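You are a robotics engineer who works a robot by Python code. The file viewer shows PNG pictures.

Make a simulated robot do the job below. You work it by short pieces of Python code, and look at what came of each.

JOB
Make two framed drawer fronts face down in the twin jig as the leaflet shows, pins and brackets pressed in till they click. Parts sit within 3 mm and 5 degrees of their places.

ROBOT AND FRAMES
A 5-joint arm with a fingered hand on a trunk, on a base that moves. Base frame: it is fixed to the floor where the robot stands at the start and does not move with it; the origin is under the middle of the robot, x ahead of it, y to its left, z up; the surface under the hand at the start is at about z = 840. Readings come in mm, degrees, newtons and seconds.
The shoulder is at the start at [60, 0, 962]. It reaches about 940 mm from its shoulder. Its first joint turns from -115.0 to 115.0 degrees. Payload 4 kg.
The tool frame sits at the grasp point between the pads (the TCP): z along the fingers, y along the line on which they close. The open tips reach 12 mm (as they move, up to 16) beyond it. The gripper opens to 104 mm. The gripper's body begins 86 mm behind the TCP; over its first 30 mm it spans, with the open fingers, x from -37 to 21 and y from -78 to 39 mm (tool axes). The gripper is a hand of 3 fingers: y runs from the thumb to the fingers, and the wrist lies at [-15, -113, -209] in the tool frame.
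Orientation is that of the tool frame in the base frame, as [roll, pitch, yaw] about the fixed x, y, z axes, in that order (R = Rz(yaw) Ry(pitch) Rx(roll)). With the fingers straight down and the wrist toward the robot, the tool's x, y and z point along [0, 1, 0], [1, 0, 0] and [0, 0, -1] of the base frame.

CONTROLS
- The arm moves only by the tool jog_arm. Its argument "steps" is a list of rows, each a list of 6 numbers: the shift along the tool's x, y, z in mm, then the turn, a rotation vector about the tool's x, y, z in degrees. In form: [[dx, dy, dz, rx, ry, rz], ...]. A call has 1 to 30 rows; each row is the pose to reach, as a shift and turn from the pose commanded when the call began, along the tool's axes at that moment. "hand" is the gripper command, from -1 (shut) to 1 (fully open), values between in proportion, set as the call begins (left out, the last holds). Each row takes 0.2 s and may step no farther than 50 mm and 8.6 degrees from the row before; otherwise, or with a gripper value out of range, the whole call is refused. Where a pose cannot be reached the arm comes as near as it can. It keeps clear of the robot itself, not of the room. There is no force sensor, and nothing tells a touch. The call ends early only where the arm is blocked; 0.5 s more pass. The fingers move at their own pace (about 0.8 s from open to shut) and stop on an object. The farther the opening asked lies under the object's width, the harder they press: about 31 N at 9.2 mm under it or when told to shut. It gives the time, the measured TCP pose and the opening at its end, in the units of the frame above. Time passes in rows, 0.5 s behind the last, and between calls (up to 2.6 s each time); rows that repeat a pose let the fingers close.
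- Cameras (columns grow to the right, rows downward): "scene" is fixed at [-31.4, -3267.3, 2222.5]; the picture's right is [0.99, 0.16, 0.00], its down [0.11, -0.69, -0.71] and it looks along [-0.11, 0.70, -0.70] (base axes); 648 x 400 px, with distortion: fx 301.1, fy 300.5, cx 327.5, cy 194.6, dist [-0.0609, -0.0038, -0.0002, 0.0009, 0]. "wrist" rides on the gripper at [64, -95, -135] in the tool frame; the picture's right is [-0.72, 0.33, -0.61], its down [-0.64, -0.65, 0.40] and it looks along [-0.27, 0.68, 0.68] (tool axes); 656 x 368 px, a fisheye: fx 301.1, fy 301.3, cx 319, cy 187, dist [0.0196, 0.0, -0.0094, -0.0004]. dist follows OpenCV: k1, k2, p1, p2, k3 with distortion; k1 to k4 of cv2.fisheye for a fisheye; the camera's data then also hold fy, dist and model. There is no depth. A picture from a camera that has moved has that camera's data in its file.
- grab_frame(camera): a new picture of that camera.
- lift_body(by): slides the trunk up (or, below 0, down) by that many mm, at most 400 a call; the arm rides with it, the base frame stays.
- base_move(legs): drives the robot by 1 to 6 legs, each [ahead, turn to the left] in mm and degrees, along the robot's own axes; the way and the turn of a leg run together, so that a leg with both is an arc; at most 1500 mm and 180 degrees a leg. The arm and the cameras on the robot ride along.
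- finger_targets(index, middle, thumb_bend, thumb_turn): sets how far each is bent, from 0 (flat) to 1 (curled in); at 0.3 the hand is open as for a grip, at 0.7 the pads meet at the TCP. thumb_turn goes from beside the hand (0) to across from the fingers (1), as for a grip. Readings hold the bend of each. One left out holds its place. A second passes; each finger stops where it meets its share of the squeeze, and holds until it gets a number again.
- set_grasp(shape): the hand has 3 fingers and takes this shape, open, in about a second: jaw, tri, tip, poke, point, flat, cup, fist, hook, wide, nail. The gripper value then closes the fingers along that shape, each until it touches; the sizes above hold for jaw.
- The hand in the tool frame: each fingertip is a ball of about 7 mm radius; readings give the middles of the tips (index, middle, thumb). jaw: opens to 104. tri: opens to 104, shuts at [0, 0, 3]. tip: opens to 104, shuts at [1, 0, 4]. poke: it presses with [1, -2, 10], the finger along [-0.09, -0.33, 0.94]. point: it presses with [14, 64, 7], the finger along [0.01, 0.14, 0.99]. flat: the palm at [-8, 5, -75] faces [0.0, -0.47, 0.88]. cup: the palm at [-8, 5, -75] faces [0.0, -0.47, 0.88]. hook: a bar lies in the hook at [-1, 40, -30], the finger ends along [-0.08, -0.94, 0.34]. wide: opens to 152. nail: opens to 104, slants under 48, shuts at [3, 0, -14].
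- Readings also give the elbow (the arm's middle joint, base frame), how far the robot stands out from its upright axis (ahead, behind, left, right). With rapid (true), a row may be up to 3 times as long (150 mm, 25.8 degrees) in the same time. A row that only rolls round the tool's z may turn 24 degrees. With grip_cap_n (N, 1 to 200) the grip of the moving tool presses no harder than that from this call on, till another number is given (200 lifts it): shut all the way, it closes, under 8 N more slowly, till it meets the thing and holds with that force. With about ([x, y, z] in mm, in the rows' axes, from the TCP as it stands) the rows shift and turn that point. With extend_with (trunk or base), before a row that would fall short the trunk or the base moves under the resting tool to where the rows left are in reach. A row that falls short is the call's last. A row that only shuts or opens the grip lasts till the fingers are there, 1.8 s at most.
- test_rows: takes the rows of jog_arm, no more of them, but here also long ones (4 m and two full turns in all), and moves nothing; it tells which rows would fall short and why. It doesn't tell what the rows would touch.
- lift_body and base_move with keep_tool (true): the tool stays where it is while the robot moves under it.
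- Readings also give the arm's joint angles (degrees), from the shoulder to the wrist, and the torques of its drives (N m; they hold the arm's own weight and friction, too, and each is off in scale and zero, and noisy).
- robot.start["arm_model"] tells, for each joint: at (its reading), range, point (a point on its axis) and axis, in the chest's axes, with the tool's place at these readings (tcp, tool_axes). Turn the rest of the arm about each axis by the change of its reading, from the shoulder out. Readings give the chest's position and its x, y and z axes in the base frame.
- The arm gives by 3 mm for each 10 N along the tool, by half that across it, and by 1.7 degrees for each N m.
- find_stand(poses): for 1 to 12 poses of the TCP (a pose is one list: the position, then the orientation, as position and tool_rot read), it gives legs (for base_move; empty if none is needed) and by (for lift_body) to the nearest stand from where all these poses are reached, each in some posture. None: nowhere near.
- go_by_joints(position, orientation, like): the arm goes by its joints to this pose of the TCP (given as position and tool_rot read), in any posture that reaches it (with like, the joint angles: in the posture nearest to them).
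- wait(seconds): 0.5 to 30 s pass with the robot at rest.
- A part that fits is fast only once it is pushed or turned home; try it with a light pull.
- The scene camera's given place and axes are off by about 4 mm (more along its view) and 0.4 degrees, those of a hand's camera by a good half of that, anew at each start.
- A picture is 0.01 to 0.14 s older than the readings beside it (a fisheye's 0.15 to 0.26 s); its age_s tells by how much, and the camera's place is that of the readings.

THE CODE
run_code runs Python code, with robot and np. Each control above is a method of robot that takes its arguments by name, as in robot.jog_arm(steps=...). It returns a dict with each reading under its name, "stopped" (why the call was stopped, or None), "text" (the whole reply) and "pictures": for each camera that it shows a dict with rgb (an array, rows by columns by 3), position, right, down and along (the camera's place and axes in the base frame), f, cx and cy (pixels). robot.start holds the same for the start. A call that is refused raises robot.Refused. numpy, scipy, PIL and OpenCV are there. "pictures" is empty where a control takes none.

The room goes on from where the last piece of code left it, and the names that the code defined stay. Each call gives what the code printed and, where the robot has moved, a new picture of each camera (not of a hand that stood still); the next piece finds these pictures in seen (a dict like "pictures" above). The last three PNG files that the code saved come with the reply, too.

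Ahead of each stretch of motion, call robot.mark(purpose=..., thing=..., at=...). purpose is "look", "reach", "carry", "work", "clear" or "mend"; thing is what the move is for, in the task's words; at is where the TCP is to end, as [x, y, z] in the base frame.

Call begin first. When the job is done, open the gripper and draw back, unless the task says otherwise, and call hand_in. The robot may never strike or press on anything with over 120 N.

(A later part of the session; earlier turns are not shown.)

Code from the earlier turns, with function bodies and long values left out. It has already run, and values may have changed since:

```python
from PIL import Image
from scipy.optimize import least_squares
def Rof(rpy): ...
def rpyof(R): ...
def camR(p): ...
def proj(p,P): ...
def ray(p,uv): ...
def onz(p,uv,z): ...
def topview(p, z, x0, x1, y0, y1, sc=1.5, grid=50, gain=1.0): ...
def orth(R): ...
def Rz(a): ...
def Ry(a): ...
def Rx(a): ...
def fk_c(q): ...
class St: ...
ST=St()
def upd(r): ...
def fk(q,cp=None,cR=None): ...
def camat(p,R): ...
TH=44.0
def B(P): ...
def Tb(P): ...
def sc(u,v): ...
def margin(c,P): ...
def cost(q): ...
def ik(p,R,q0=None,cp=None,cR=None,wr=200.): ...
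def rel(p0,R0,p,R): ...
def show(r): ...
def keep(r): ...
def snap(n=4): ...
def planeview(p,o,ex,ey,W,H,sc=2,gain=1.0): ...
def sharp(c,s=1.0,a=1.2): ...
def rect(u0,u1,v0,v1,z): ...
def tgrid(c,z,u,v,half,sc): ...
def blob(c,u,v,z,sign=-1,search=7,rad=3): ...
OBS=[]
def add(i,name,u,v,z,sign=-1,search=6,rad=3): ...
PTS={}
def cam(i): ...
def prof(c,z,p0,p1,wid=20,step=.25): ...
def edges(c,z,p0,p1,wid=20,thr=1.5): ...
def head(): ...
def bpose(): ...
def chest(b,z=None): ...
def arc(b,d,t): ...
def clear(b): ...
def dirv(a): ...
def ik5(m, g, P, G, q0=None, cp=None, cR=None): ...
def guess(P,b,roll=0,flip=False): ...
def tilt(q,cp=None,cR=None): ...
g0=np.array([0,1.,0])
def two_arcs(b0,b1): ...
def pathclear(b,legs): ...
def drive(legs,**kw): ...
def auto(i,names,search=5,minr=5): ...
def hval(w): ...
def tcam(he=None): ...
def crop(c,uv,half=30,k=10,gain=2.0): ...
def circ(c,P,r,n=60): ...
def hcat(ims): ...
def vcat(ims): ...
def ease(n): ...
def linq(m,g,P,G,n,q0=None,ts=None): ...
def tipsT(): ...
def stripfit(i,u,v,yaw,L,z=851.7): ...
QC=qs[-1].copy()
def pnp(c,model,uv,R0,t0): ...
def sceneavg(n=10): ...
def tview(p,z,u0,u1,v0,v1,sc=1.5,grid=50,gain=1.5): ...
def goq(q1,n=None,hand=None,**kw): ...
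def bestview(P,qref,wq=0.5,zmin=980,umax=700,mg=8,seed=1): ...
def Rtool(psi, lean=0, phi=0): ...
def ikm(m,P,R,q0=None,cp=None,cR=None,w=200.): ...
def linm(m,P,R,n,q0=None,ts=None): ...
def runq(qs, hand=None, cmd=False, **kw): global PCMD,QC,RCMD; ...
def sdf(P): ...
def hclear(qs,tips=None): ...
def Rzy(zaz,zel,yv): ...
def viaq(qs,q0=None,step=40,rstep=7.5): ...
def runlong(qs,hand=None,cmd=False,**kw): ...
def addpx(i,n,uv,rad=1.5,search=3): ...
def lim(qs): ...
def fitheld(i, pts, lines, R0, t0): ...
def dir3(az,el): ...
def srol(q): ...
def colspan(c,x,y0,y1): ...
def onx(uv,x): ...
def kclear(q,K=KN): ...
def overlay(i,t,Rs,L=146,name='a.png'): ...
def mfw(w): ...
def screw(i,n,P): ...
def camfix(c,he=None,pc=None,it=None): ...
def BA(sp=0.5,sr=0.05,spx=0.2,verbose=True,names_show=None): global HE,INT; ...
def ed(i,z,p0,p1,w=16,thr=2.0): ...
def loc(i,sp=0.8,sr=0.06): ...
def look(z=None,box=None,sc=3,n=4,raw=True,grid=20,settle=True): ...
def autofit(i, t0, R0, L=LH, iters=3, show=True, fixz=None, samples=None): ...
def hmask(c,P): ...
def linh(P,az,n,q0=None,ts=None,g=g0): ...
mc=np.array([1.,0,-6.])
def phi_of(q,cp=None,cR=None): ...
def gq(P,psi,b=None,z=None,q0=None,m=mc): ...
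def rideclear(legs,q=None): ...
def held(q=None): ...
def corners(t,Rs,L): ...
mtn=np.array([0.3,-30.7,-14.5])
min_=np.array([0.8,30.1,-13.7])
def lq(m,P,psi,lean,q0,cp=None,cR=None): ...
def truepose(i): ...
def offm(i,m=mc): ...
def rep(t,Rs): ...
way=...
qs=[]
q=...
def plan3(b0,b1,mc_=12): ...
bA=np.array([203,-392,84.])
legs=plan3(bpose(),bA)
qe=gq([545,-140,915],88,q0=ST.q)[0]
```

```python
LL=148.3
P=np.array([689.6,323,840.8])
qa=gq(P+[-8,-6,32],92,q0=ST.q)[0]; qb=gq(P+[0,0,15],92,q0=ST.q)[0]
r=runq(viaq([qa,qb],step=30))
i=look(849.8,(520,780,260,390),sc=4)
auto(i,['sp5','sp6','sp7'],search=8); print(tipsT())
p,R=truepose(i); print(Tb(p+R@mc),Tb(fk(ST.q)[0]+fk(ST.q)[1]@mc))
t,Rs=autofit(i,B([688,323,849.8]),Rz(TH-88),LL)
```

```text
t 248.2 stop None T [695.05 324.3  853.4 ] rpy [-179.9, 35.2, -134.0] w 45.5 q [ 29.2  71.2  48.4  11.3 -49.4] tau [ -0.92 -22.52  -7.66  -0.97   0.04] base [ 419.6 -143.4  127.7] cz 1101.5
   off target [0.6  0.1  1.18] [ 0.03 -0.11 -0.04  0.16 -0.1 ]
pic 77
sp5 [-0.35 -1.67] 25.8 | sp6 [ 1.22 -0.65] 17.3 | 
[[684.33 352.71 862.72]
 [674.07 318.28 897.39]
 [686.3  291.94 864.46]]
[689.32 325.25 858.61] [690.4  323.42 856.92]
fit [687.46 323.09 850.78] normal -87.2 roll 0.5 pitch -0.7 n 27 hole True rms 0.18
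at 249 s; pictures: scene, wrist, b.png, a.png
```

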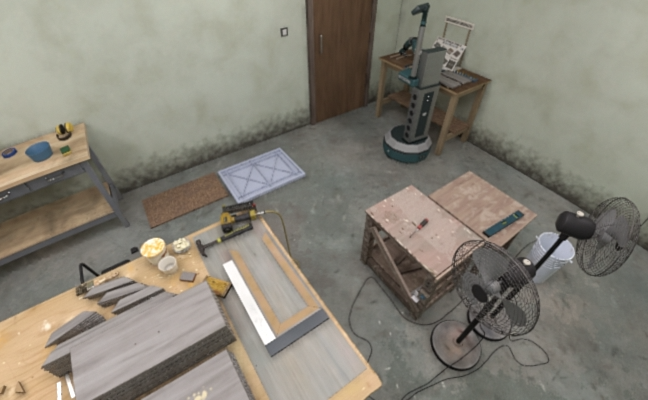

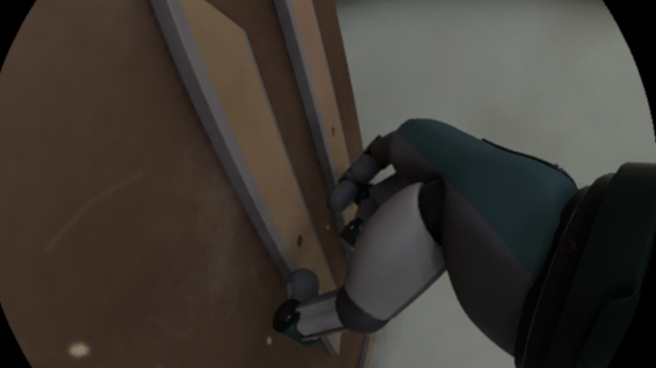

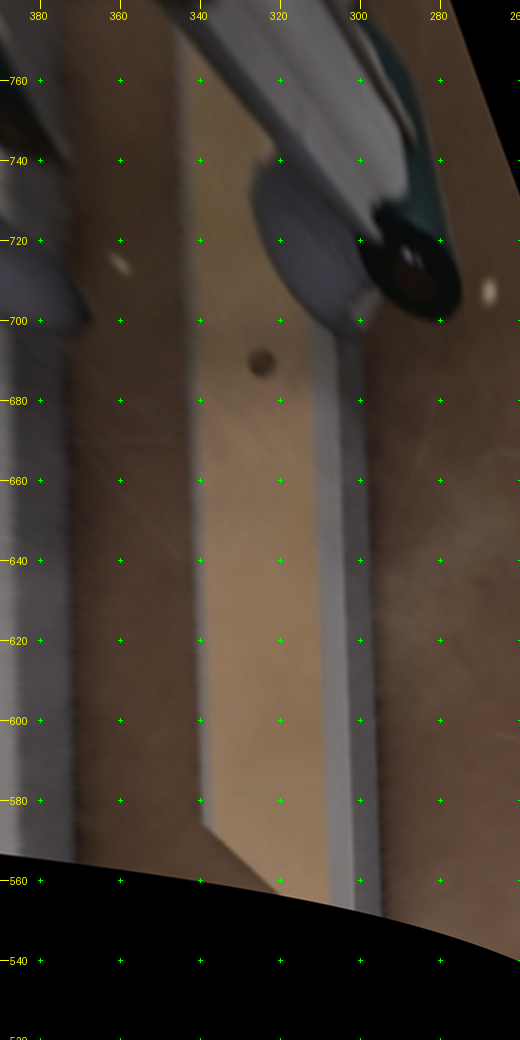

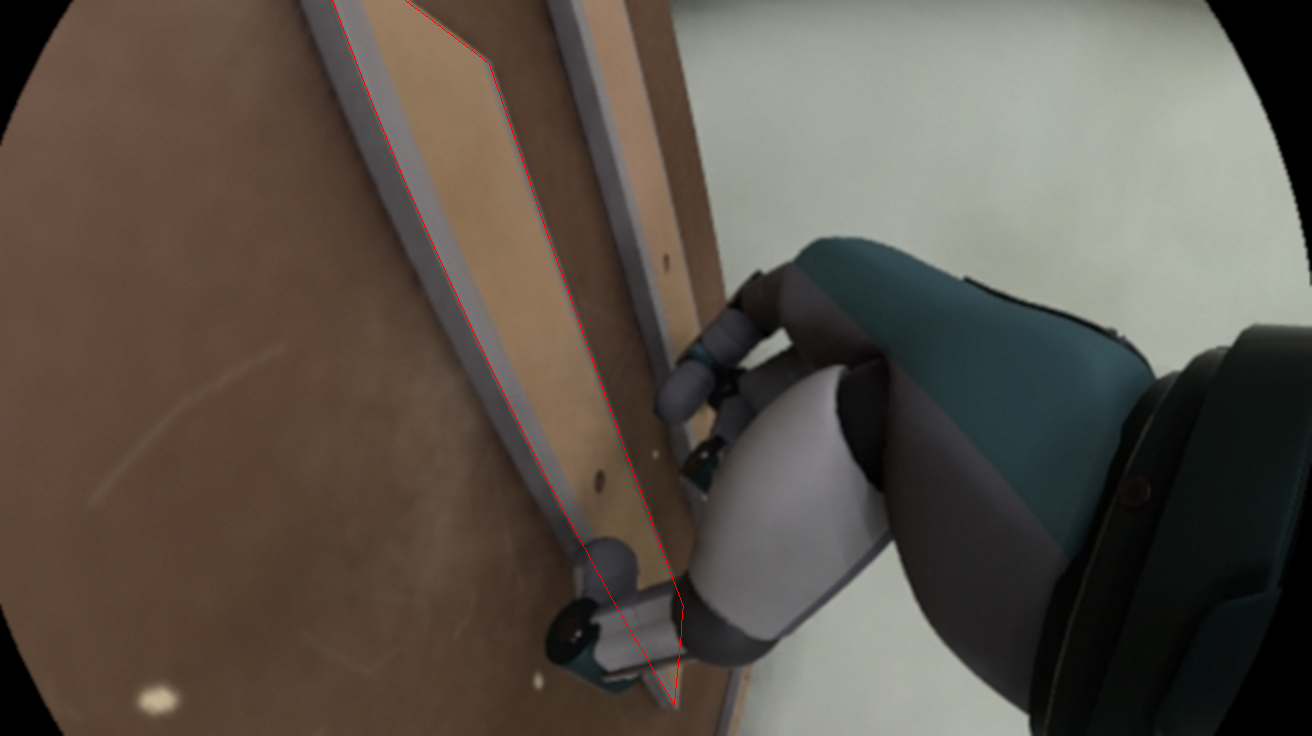

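```python
p,R=fk(ST.q); P=Tb(p+R@mc)+[0.2,-1.2,-14.3]
r=runq(linq(mc,g0,B(P),dirv(92.3),3)); print(tipsT())
r=runq([QC.copy()],hand=-1,cmd=True,grip_cap_n=5); print(tipsT())
if 27<ST.w<40:
    robot.mark(purpose='carry',thing='long strip for the near side of the far bay',at=[float(x) for x in B([680,-106,845])])
    qs=[gq(P+[-k*.2,-k*.3,k],92.3,q0=QC)[0] for k in (1.5,3,8,16,24,32,38)]
    r=runq(qs,cmd=True,grip_cap_n=3.5)
i=look(849.8,(520,780,260,390),sc=4,settle=False)
p,R=truepose(i); print(Tb(p+R@mc))
t,Rs=autofit(i,p+R@mc+B([-2,-1,6]),Rz(TH-87.7),LL)
```

```text
t 249.6 stop None T [693.51 323.28 839.1 ] rpy [180.0, 35.2, -134.0] w 45.5 q [ 29.3  72.8  47.8  10.2 -49.5] tau [ -0.79 -22.41  -8.05  -0.94   0.08] base [ 419.6 -143.4  127.7] cz 1101.5
   off target [ 0.63 -0.16 -0.49] [ 0.06  0.24 -0.55  0.58  0.38]
[[685.21 351.39 847.9 ]
 [674.93 317.04 882.65]
 [687.15 290.63 849.77]]
t 250.9 stop None T [693.37 323.14 839.  ] rpy [180.0, 35.2, -134.0] w 31.9 q [ 29.2  72.8  47.8  10.2 -49.5] tau [ -0.74 -22.85  -7.71  -1.01   0.07] base [ 419.6 -143.4  127.7] cz 1101.5
   off target [-0.56  0.54 -0.32] [-0.04  0.24 -0.55  0.58  0.38]
[[684.46 344.05 847.62]
 [672.28 319.21 884.29]
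 [685.51 297.76 850.13]]
t 252.8 stop None T [686.22 311.55 875.5 ] rpy [179.9, 35.2, -134.0] w 31.4 q [ 29.3  65.2  56.6   8.9 -49.5] tau [ -0.27 -22.46  -8.16  -1.1    0.01] base [ 419.6 -143.4  127.7] cz 1101.5
   off target [-0.13 -0.53 -1.15] [ 0.04  0.09 -0.1   0.2   0.42]
pic 78
[682.45 311.95 881.5 ]
fit [679.67 312.81 886.6 ] normal -90.5 roll -1.9 pitch 1.6 n 23 hole True rms 0.33
at 253 s; pictures: scene, wrist, b.png, a.png
```

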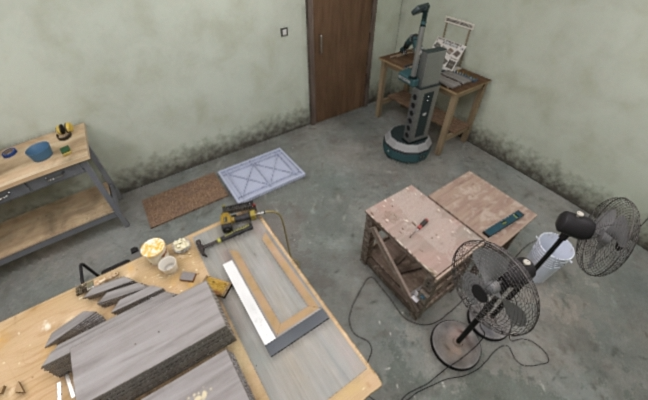

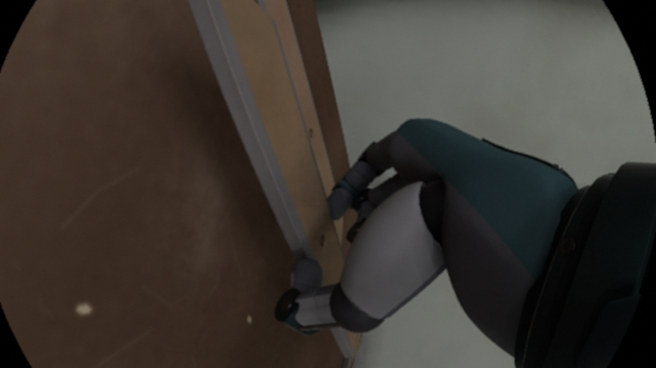

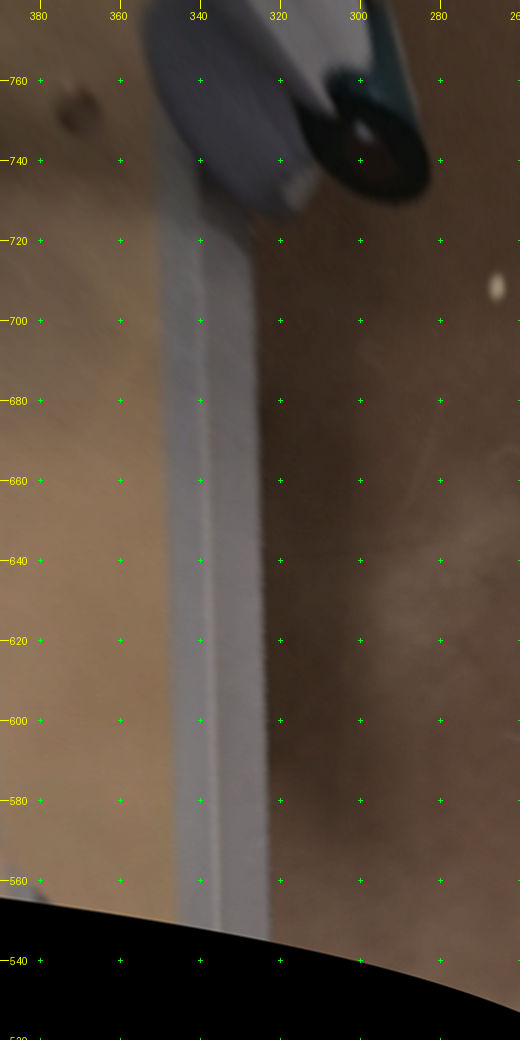

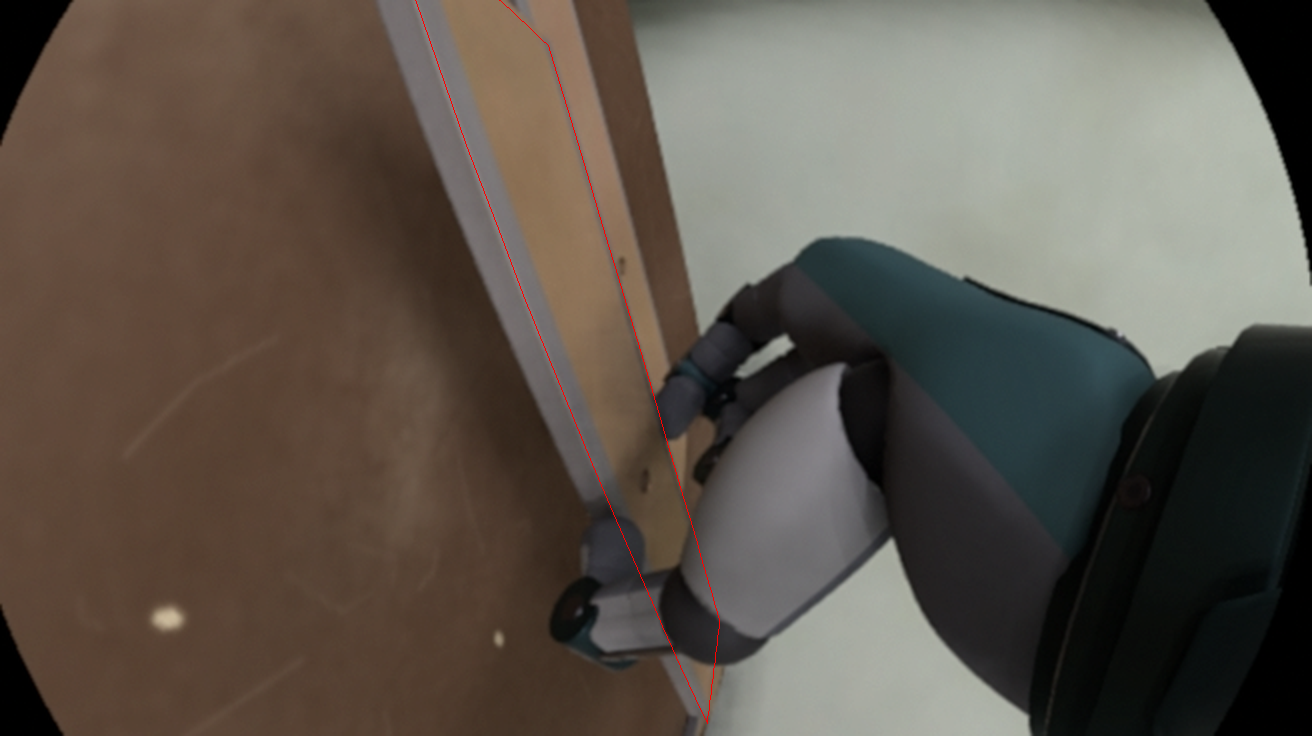

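```python
p,R=truepose(78); HR=R.T@Rz(TH-87.7); HP=R.T@(t-p)
def ridecheck(legs,q,L):
    b=bpose(); out=[]
    for d,tt in legs:
        for k in np.linspace(0,1,7):
            cp,cR=chest(arc(b,d*k,tt*k)); p,R=fk(q,cp,cR); c=corners(p+R@HP,R@HR,L); out.append((Tb(p+R@HP)[:2].round().tolist(),round(sdf(B(c)).min())))
        b=arc(b,d,tt)
    return out
for bC in ([192,185,58],[200,170,58]):
    bC=np.array(bC,float); legs=plan3(bpose(),bC); print(np.round(legs,1),pathclear(bpose(),legs)[0])
legs=[[200,12],[270,-6],[115,-34]]; m,bC=pathclear(bpose(),legs); print(m,bC)
qp,e,ph=gq([677,-106,849],0,bC,q0=np.array([92,40,115,-23,-47.])); print(qp,ph)
qr,e,ph=gq([690,-190,915],53.5,q0=np.array([68,30,120,-23,-47.])); print(qr,e,ph)
print(ridecheck(legs,qr,LL),rideclear(legs,qr)[0])
qv=gq([680,100,915],80.5,q0=ST.q); print(qv)
qs=viaq([qv[0],qr],step=40)
for q in qs: print(Tb(held(q)[0]),corners(*held(q),LL)[:,2].min().round(1),sdf(B(corners(*held(q),LL))).min().round())
```

```text
[[293.   13.4]
 [297.4 -13.2]
 [-12.7 -26.1]] 11.998670488972891
[[297.5  12.2]
 [280.6 -13.2]
 [-15.9 -24.9]] 11.998799778128785
-2.0599090467395627 [223.   185.41  55.9 ]
[ 93.5   37.68 123.42 -30.53 -49.81] 35.471415910683135
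[ 66.01  23.02 131.61 -22.4  -46.81] 3.410605131648481e-13 32.666780021495605
[([689.0, -188.0], 36), ([684.0, -138.0], 44), ([678.0, -88.0], 44), ([670.0, -38.0], 44), ([660.0, 11.0], 44), ([649.0, 60.0], 46), ([636.0, 108.0], 46), ([636.0, 108.0], 46), ([637.0, 146.0], 44), ([638.0, 183.0], 51), ([641.0, 220.0], 64), ([643.0, 257.0], 64), ([647.0, 294.0], 64), ([651.0, 331.0], 64), ([651.0, 331.0], 64), ([675.0, 303.0], 64), ([696.0, 274.0], 64), ([714.0, 242.0], 62), ([729.0, 208.0], 44), ([740.0, 174.0], 44), ([748.0, 138.0], 44)] 52.11424191429171
(array([ 40.15,  37.85, 103.69, -10.23, -48.51]), np.float64(1.1368683772161603e-13), np.float64(34.235934317573175))
[680.64 292.71 890.5 ] 881.1 40.0
[680.62 255.19 900.33] 890.5 50.0
[679.64 217.2  908.01] 897.7 57.0
[678.24 178.91 913.84] 903.2 57.0
[677.14 140.4  917.91] 906.8 43.0
[677.52 101.77 920.13] 908.5 45.0
[678.99  63.13 921.26] 909.1 46.0
[679.85  24.48 922.21] 909.5 48.0
[680.26 -14.17 922.86] 909.6 49.0
[680.53 -52.82 923.13] 909.4 49.0
[681.12 -91.46 922.97] 908.7 48.0
[ 682.68 -130.07  922.31] 907.5 47.0
[ 685.99 -168.57  921.07] 905.7 45.0
[ 688.56 -187.73  920.22] 904.5 36.0
at 253 s; pictures: none, as the robot has not moved
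```

```python
b0=bpose(); b1=np.array([192,185,57.])
def f(x):
    legs=[[x[0],x[1]],[x[0],x[2]],[70,x[3]]]; return pathclear(b0,legs)[1]-b1
x=least_squares(f,[255,15,-15,-27]).x; legs=[[float(x[0]),float(x[1])],[float(x[0]),float(x[2])],[70.,float(x[3])]]
print(legs,pathclear(b0,legs)); print(ridecheck(legs,qr,LL))
r=runq(qs)
assert ST.w>27
r=drive(legs)
i=look(856.5,(600,830,-100,300),sc=2.5,settle=False)
t0,R0=held(); rep(t0,R0)
t,Rs=autofit(i,t0,R0,LL)
```

```text
[[257.094348004778, 18.066881746036614], [257.094348004778, -15.238201999575585], [70.0, -29.732308794779055]] (np.float64(21.370515980007326), array([192., 185.,  57.]))
[([689.0, -188.0], 36), ([681.0, -120.0], 44), ([669.0, -52.0], 44), ([654.0, 14.0], 45), ([635.0, 80.0], 46), ([613.0, 145.0], 44), ([588.0, 208.0], 64), ([588.0, 208.0], 64), ([595.0, 233.0], 64), ([603.0, 256.0], 64), ([612.0, 280.0], 64), ([622.0, 303.0], 64), ([633.0, 325.0], 64), ([645.0, 347.0], 64), ([645.0, 347.0], 64), ([664.0, 317.0], 64), ([681.0, 285.0], 64), ([694.0, 252.0], 64), ([705.0, 218.0], 46), ([713.0, 183.0], 44), ([717.0, 148.0], 46)]
t 256.3 stop None T [ 695.33 -190.06  911.  ] rpy [-179.7, 32.8, -172.2] w 31.4 q [ 65.9  23.3 131.1 -22.  -47.1] tau [ -0.08 -12.18  -5.54  -0.94   0.02] base [ 419.6 -143.4  127.7] cz 1101.5
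   off target [ 1.94  1.45 -0.39] [-0.11  0.28 -0.51  0.4  -0.29]
t 261.1 stop None T [722.96 139.   911.9 ] rpy [179.7, 33.1, 160.7] w 31.3 q [ 66.   23.2 131.5 -22.8 -47.1] tau [ -0.43 -11.92  -5.07  -1.03   0.05] base [ 11.  266.2 100.9] cz 1101.2
planned [192.03 184.93  57.  ] got [191.94 182.2   57.09] clear 21.305669156800946
pic 79
pose [719.05 145.24 920.09] normal -152.8 roll 0.0 pitch -2.2
fit [720.47 143.06 922.35] normal -153.8 roll -0.9 pitch -1.8 n 26 hole True rms 0.36
at 261 s; pictures: scene, wrist, b.png, a.png
```

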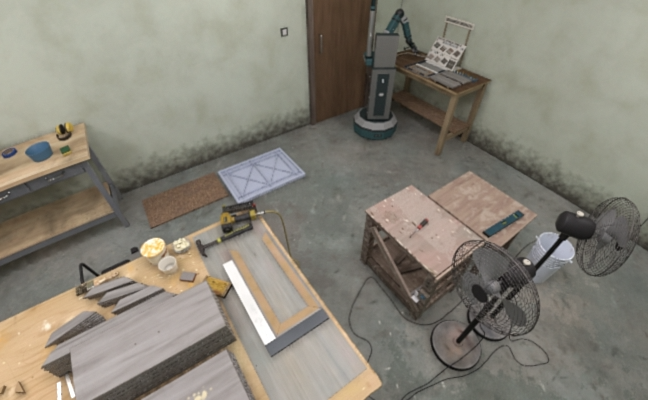

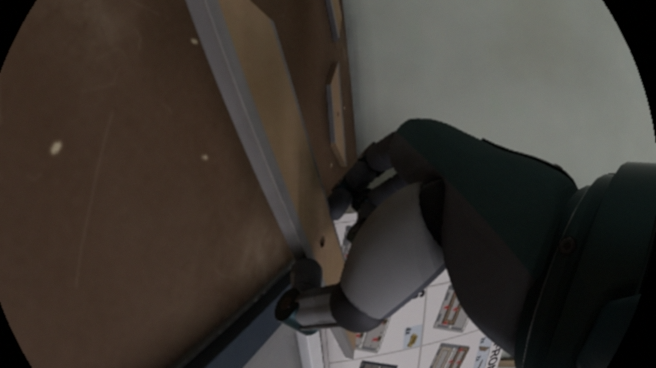

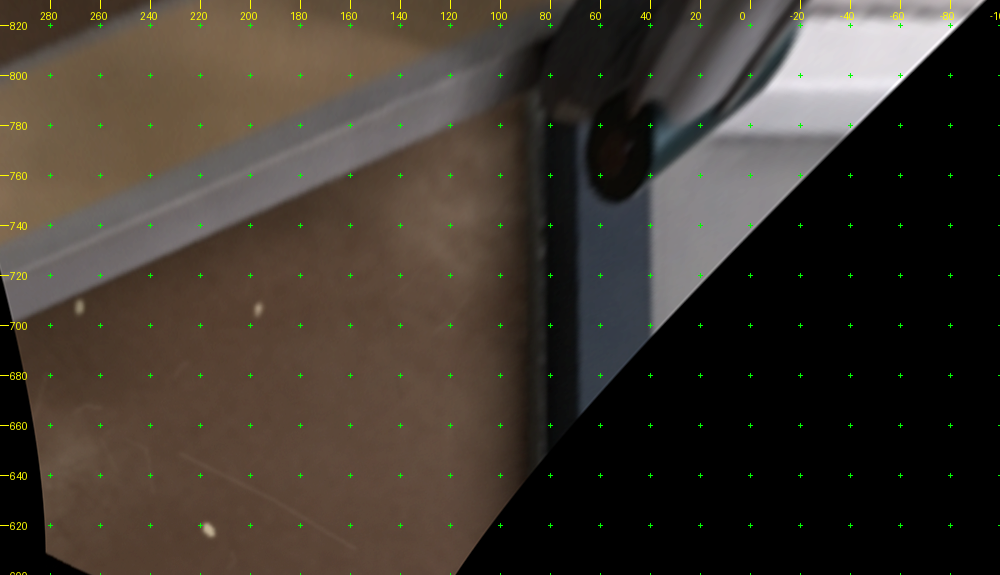

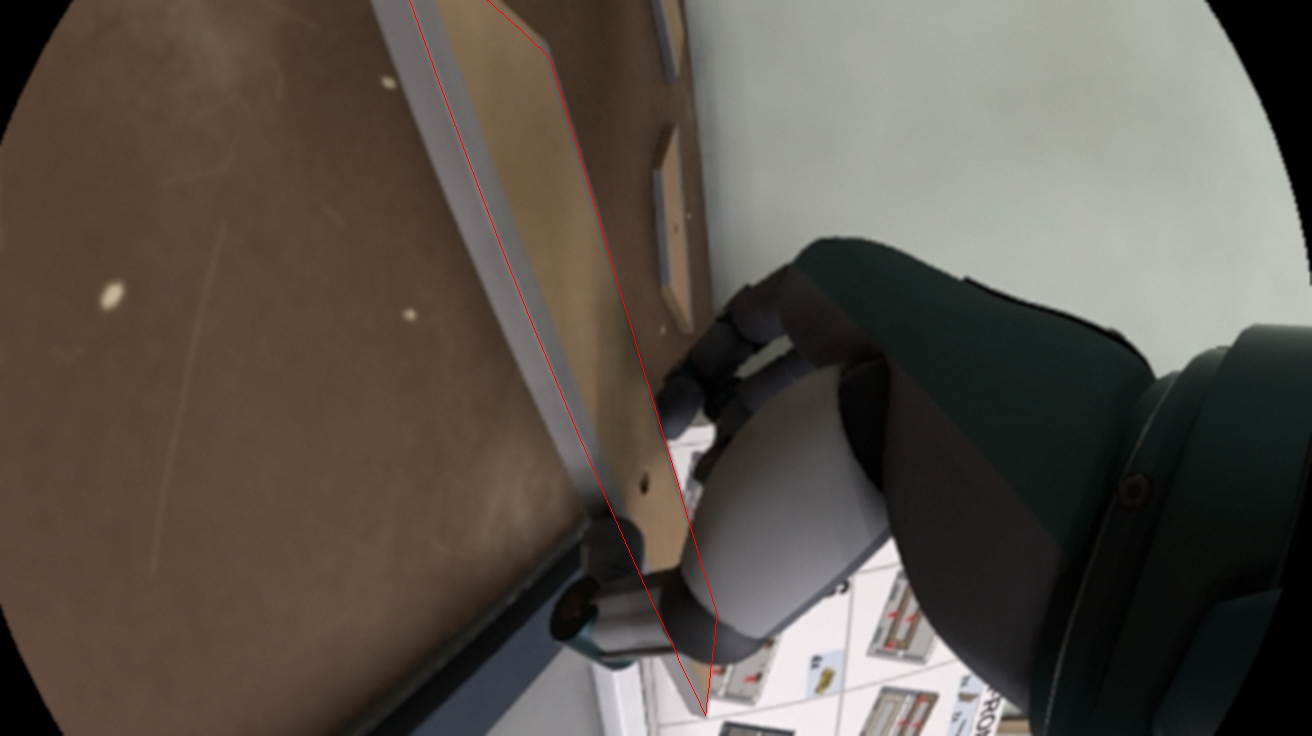

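```python
p,R=fk(ST.q); 
def hq(P,psi,q0=None): return gq(P,psi,q0=ST.q if q0 is None else q0,m=HP)
qv=hq([700,0,915],12.5); qd=hq([684,-106.8,877],-3); print(qv,qd)
qv2=hq([686,-95,895],-1.5)
qs=viaq([qv[0],qv2[0],qd[0]],step=35)
for q in qs: print(Tb(held(q)[0]),corners(*held(q),LL)[:,2].min().round(1),sdf(B(corners(*held(q),LL))).min().round())
r=runq(qs)
i=look(861.3,(590,810,-270,90),sc=3)
screw(i,'sc2',PTS['sc2']); screw(i,'sc3',PTS['sc3']); auto(i,['mL','mR','fL','fR'])
t0,R0=held(); rep(t0,R0)
t,Rs=autofit(i,t0,R0,LL)
```

```text
(array([ 81.97,  26.87, 126.94, -23.06, -49.49]), np.float64(1.0231815394945443e-12), np.float64(35.17076915941388)) (array([ 92.81,  36.26, 115.73, -17.67, -42.6 ]), np.float64(4.547473508864641e-13), np.float64(28.97083957101517))
[716.62 128.85 920.17] 906.7 47.0
[712.39  95.92 919.61] 908.0 50.0
[708.56  62.89 918.31] 907.9 53.0
[704.48  29.86 916.61] 906.8 58.0
[699.49  -3.06 914.83] 905.6 57.0
[694.69 -36.16 911.95] 899.2 45.0
[689.92 -69.02 905.94] 886.5 41.0
[685.45 -98.65 891.51] 867.1 9.0
[ 684.  -106.8  877. ] 851.8 1.0
t 263.4 stop None T [ 683.56 -111.41  867.5 ] rpy [-179.8, 28.9, 131.1] w 31.3 q [ 92.7  36.2 115.5 -17.2 -42.5] tau [ -0.32 -15.59  -5.24  -1.07   0.02] base [ 11.  266.2 100.9] cz 1101.2
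   off target [1.22 0.53 0.7 ] [-0.11 -0.06 -0.23  0.47  0.1 ]
pic 80
mL [-0.5   0.02] 47.3 | fL weak None

pose [ 684.76 -106.09  877.37] normal 177.4 roll 0.3 pitch -6.4
fit [ 683.87 -108.92  878.79] normal 175.5 roll -1.6 pitch -5.3 n 26 hole True rms 0.20
at 264 s; pictures: scene, wrist, b.png, a.png
```

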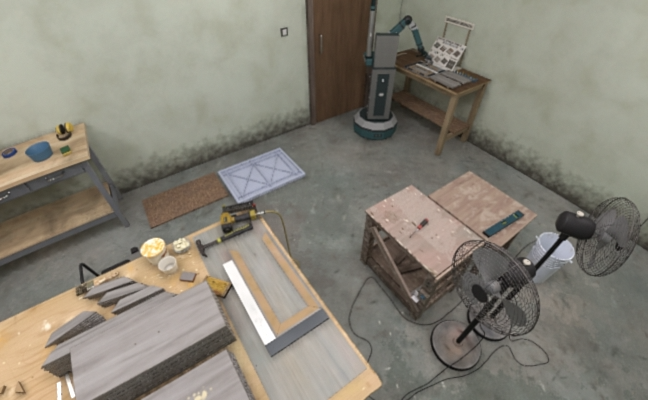

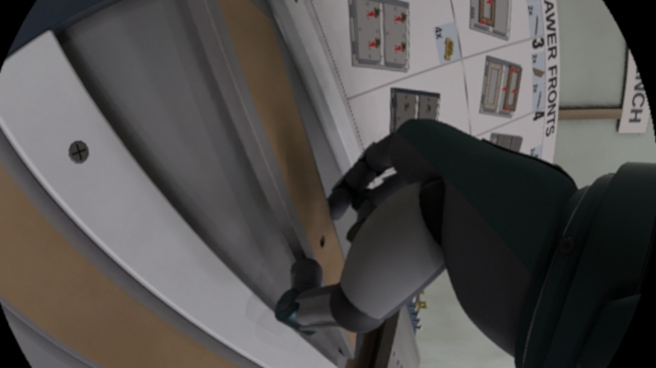

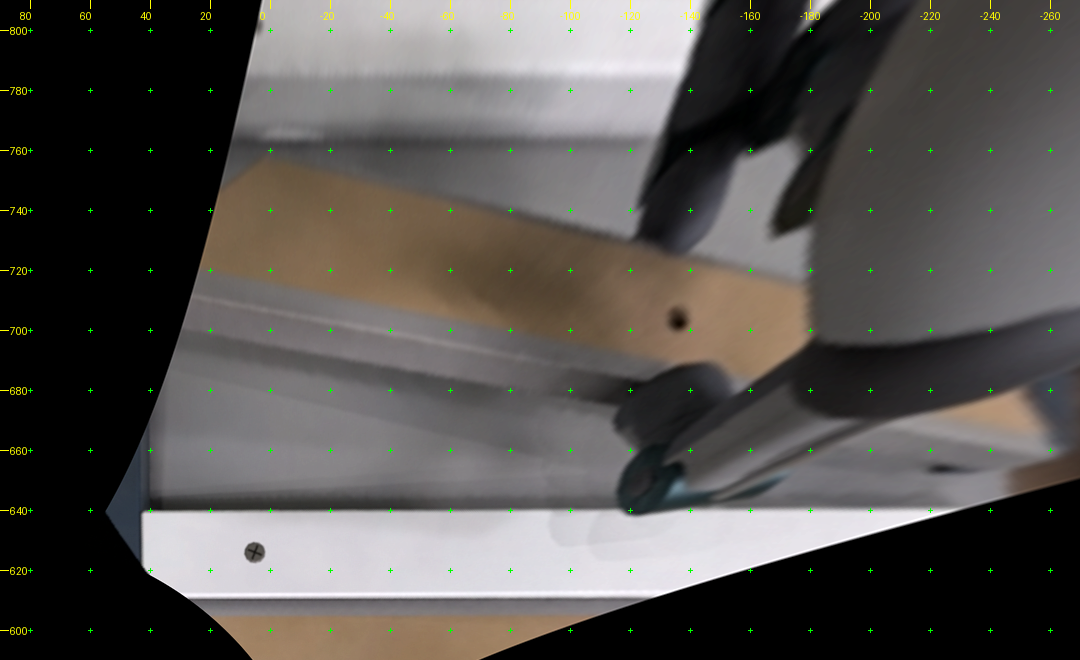

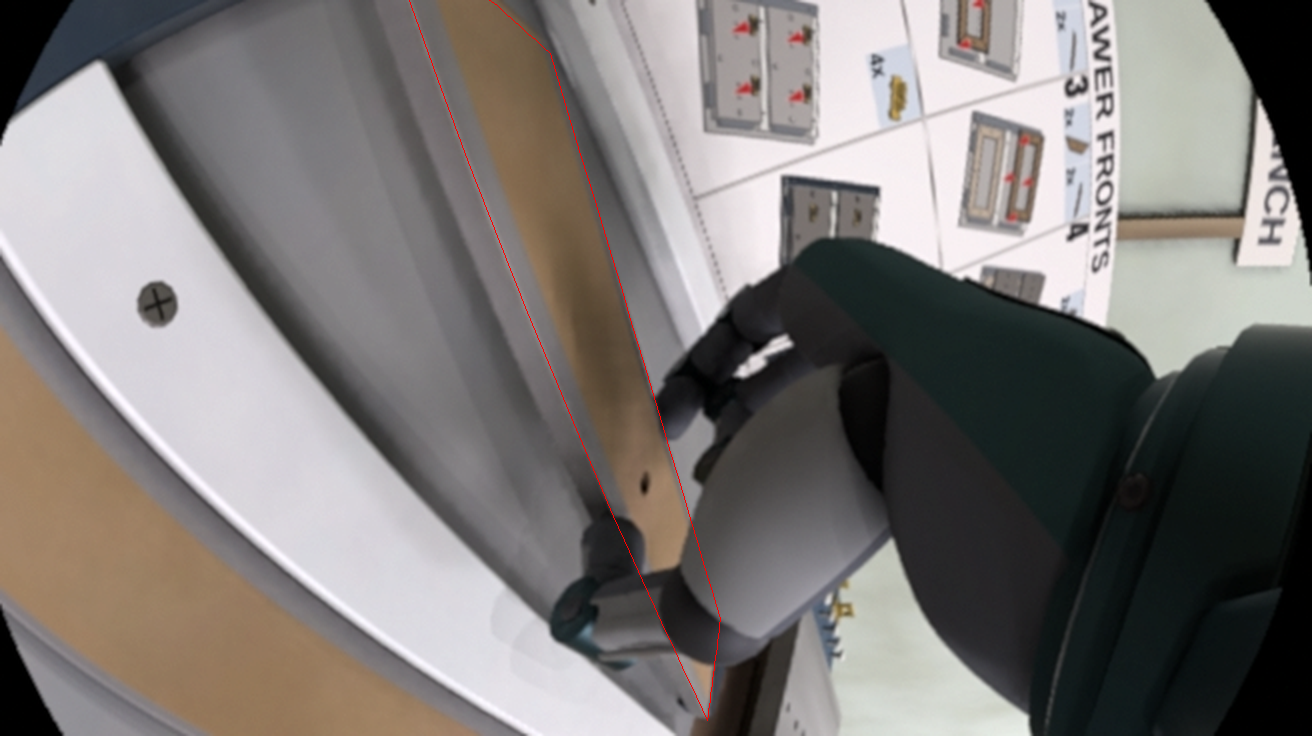

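```python
p,R=fk(ST.q); P0=Tb(p+R@mc); print(P0)
qs=linq(mc,g0,B([P0[0],P0[1],849.6]),dirv(-2.7),5)
r=runq(qs)
i=look(856.5,(590,810,-270,90),sc=3)
auto(i,['mL']); loc(i)
t,Rs=autofit(i,B([684,-108,856.5]),Rz(TH+177),LL); print(tipsT())
t,Rs=autofit(i,B([684,-108,856.5]),Rz(TH+177),LL,fixz=856.5)
```

```text
[ 683.67 -108.2   872.  ]
t 265.3 stop None T [ 683.9  -114.94  850.3 ] rpy [-179.8, 29.1, 131.1] w 31.7 q [ 93.   38.9 115.  -19.5 -42.8] tau [  2.96 -10.04  -1.52   0.49  -0.06] base [ 10.9 266.3 100.9] cz 1102.1
   off target [-1.62 -2.91  5.61] [ 0.32 -0.56 -0.19  0.96  0.05]
pic 81
mL [ 0.12 -0.07] 46.4 | 
loc [-0.12 -0.02 -0.05 -0.    0.    0.  ] res 0.0 1
fit [ 684.26 -112.51  861.89] normal 175.9 roll 0.4 pitch -2.7 n 26 hole True rms 0.26
[[ 704.97 -109.38  862.11]
 [ 679.24  -96.68  902.6 ]
 [ 658.56 -106.59  864.03]]
fit [ 690.05 -120.7   856.54] normal 172.7 roll -0.0 pitch -0.0 n 20 hole True rms 0.75
at 266 s; pictures: scene, wrist, b.png, a.png
```

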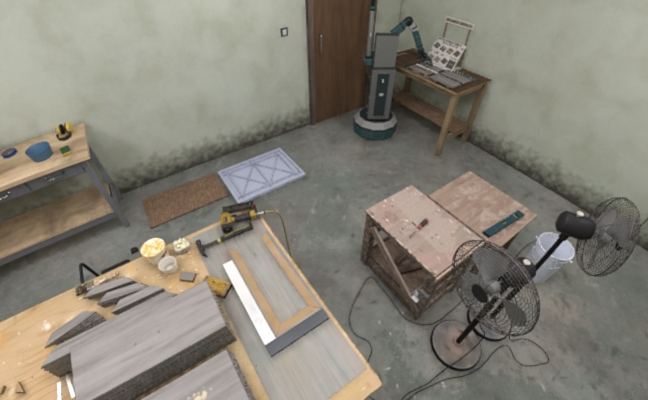

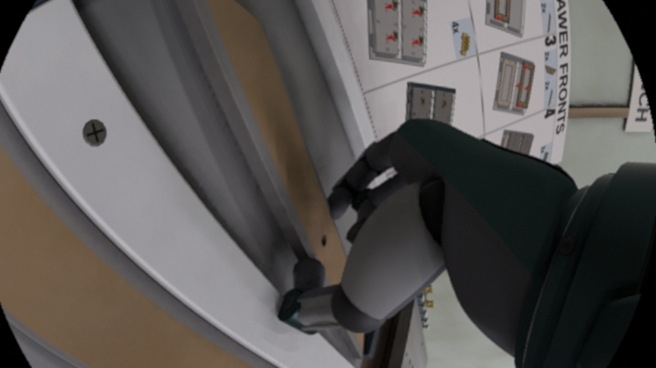

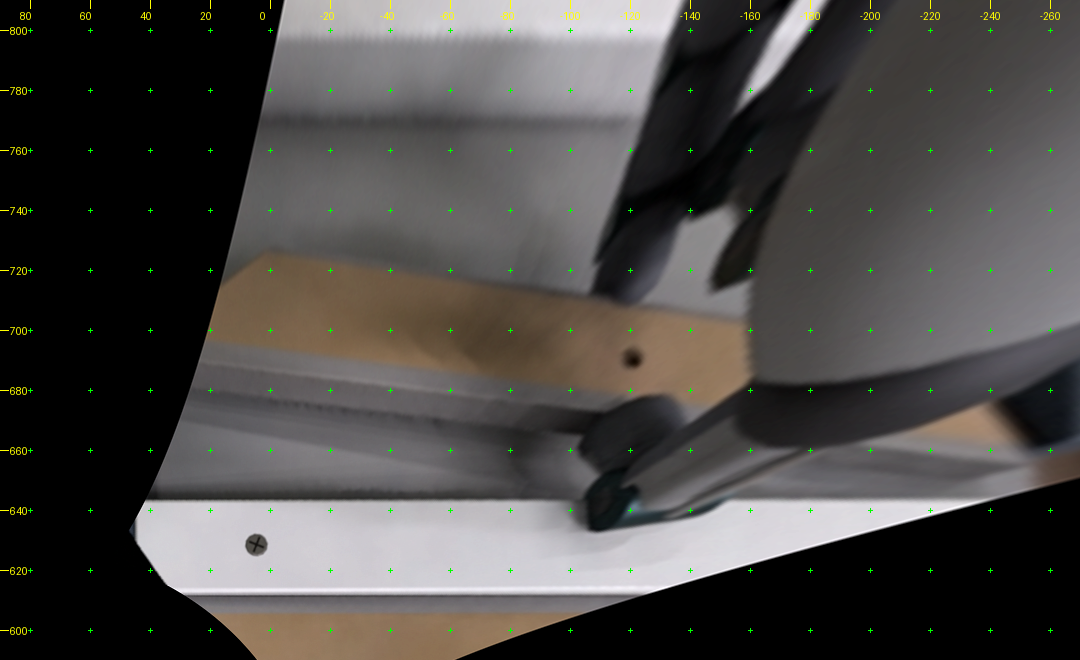

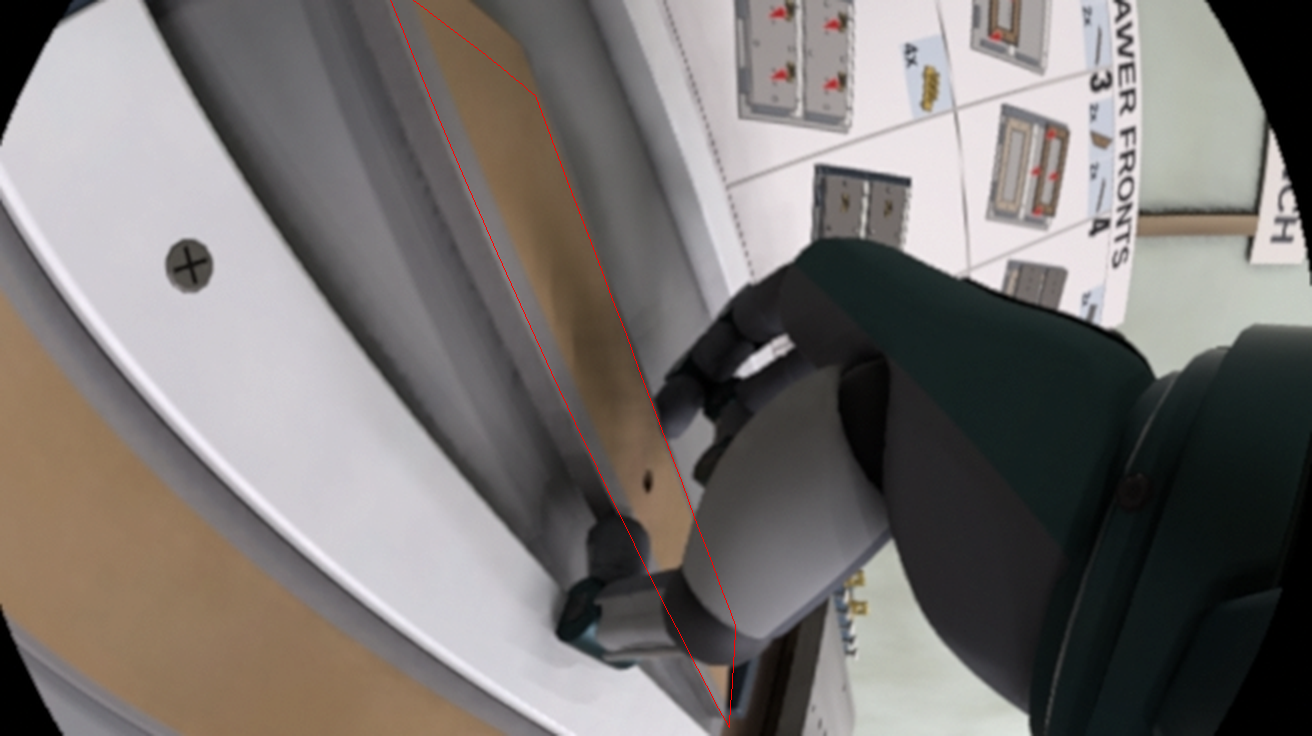

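```python
q1=gq([683.7,-108.5,854.5],-3,q0=QC)[0]; q2=gq([685.5,-106.6,855.3],-3.5,q0=QC)[0]
r=runq([q1,q2,q2][:2],cmd=True)
i=look(856.5,(590,810,-270,90),sc=3)
auto(i,['mL']); loc(i)
t,Rs=autofit(i,B([685,-107.5,862]),Rz(TH+176)@Rx(-2.5),LL); print(tipsT(),corners(t,Rs,LL))
```

```text
t 266.6 stop None T [ 684.98 -112.09  850.4 ] rpy [179.8, 28.1, 130.4] w 31.4 q [ 92.6  38.7 115.  -19.1 -41.5] tau [ -1.28 -14.52  -4.59  -0.93   0.13] base [ 11.  266.2 100.9] cz 1101.3
   off target [-1.38 -0.79 -0.33] [ 0.11 -0.14  0.31 -0.44 -0.08]
pic 82
mL [-0.64  0.75] 47.7 | 
loc [ 0.88 -0.13  0.24 -0.   -0.01 -0.  ] res 0.01 1
fit [ 686.05 -108.68  862.91] normal 175.5 roll -1.8 pitch -2.5 n 26 hole True rms 0.25
[[ 705.84 -103.61  860.93]
 [ 681.71  -92.13  902.68]
 [ 659.1  -101.06  862.38]] [[ 657.04 -254.64  846.98]
 [ 695.68 -221.59  849.66]
 [ 712.91    2.14  859.32]
 [ 679.8    40.81  859.73]]
at 267 s; pictures: scene, wrist, b.png, a.png
```

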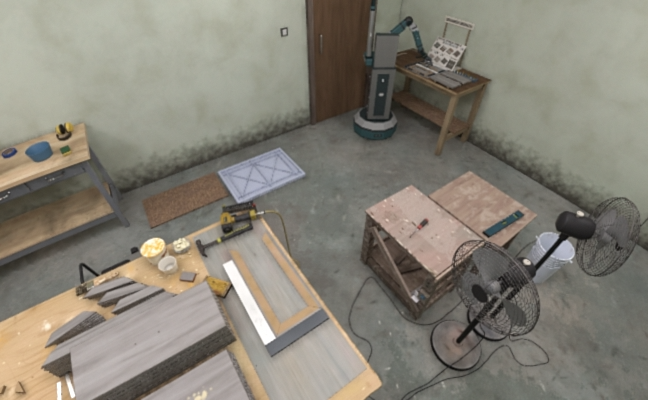

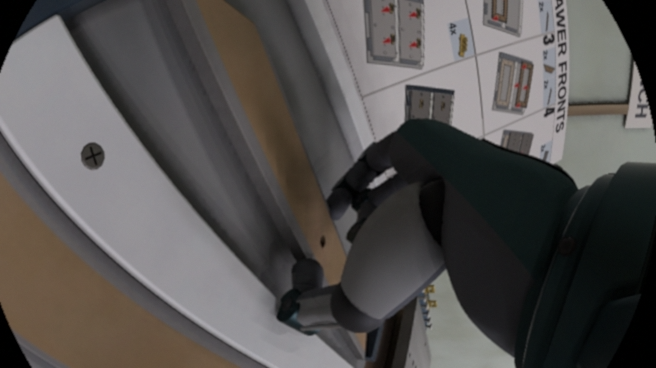

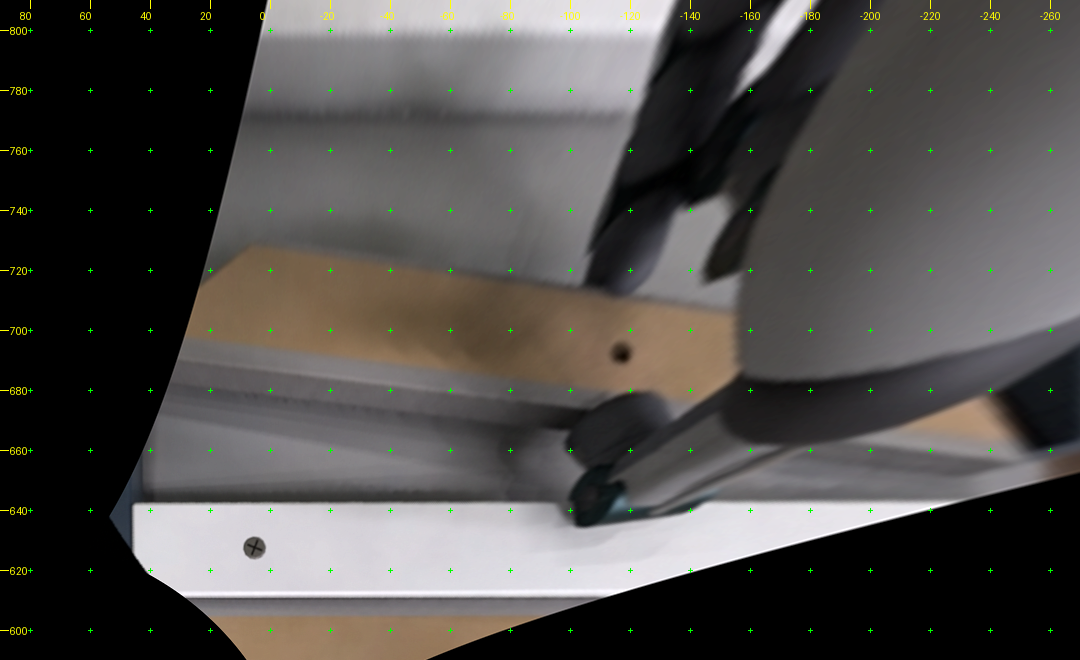

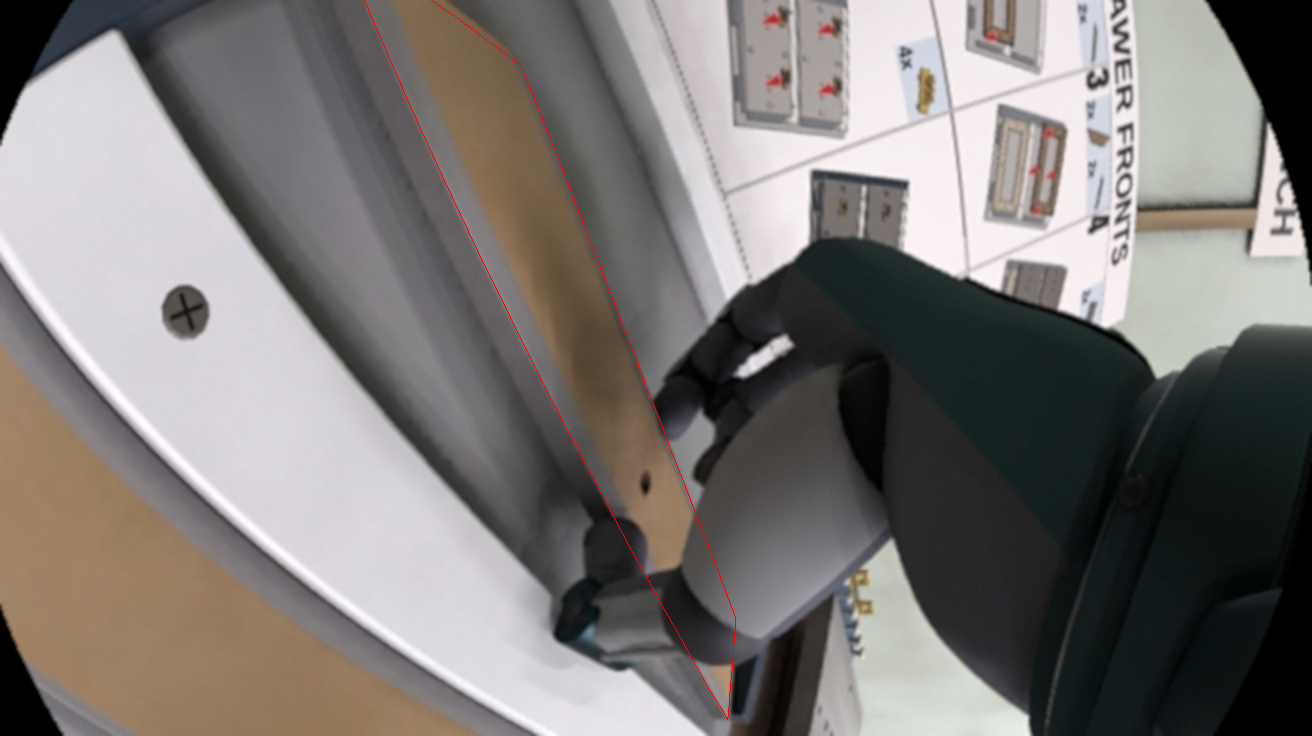

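```python
c=cam(82); im=np.clip((c['rgb'].astype(float)-25)*3.2,0,255).astype(np.uint8)
Image.fromarray(im[0:140,130:330]).resize((1200,840),Image.BICUBIC).save('a.png')
Image.fromarray(im[280:368,300:420]).resize((960,704),Image.BICUBIC).save('b.png')
```

```text
at 267 s; pictures: a.png, b.png
```

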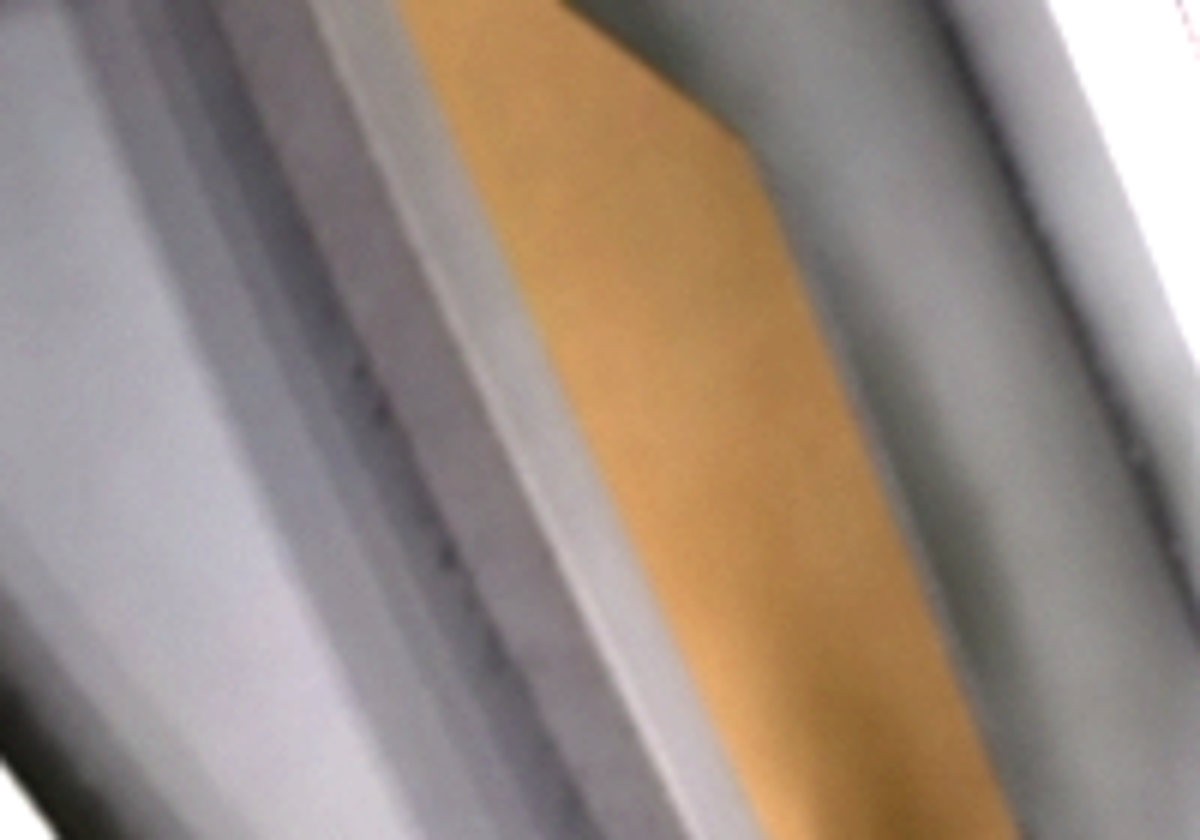

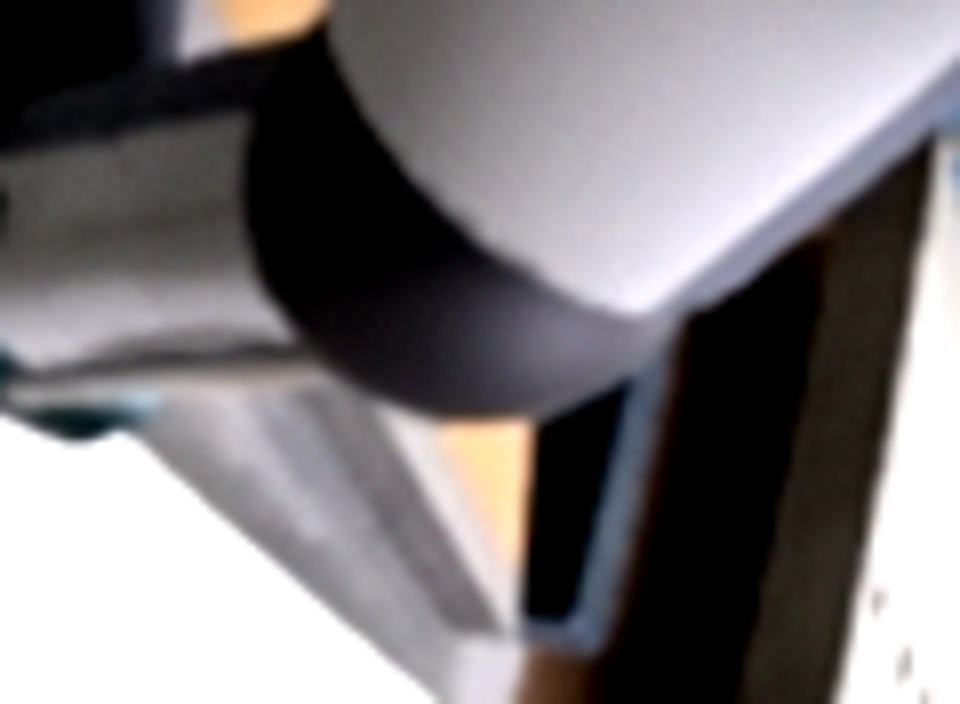

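```python
pts=[((0,0,0),(645,483)),((-16,-(LL-34),0),(508.3,47.7)),((18,LL,0),(729.5,719))]
lines=[((18,-LL,0),(-18,36-LL,0),[(446.7,0),(486.7,30)]),((18,-100,0),(18,100,0),[(366,0),(420,133),(490,280)]),((18,-100,-9),(18,100,-9),[(330,0),(393,140),(458,280)]),((11.8,-100,0),(11.8,100,0),[(393,0),(511.7,280)])]
t1,R1,res=fitheld(82,pts,lines,Rs,t); rep(t1,R1); print(res.round(1)); print(corners(t1,R1,LL))
```

```text
pose [ 685.4  -105.84  863.7 ] normal 175.1 roll -2.3 pitch -2.3
[-0.3 -1.8  1.3  0.3 -1.   1.5 -0.2  0.  -0.4  1.4  0.9 -1.8 -2.1 -0.6 -0.1  2.1]
[[ 655.43 -251.64  848.14]
 [ 694.29 -218.88  851.01]
 [ 713.14    4.76  859.87]
 [ 680.32   43.68  859.84]]
at 267 s; pictures: none, as the robot has not moved
```

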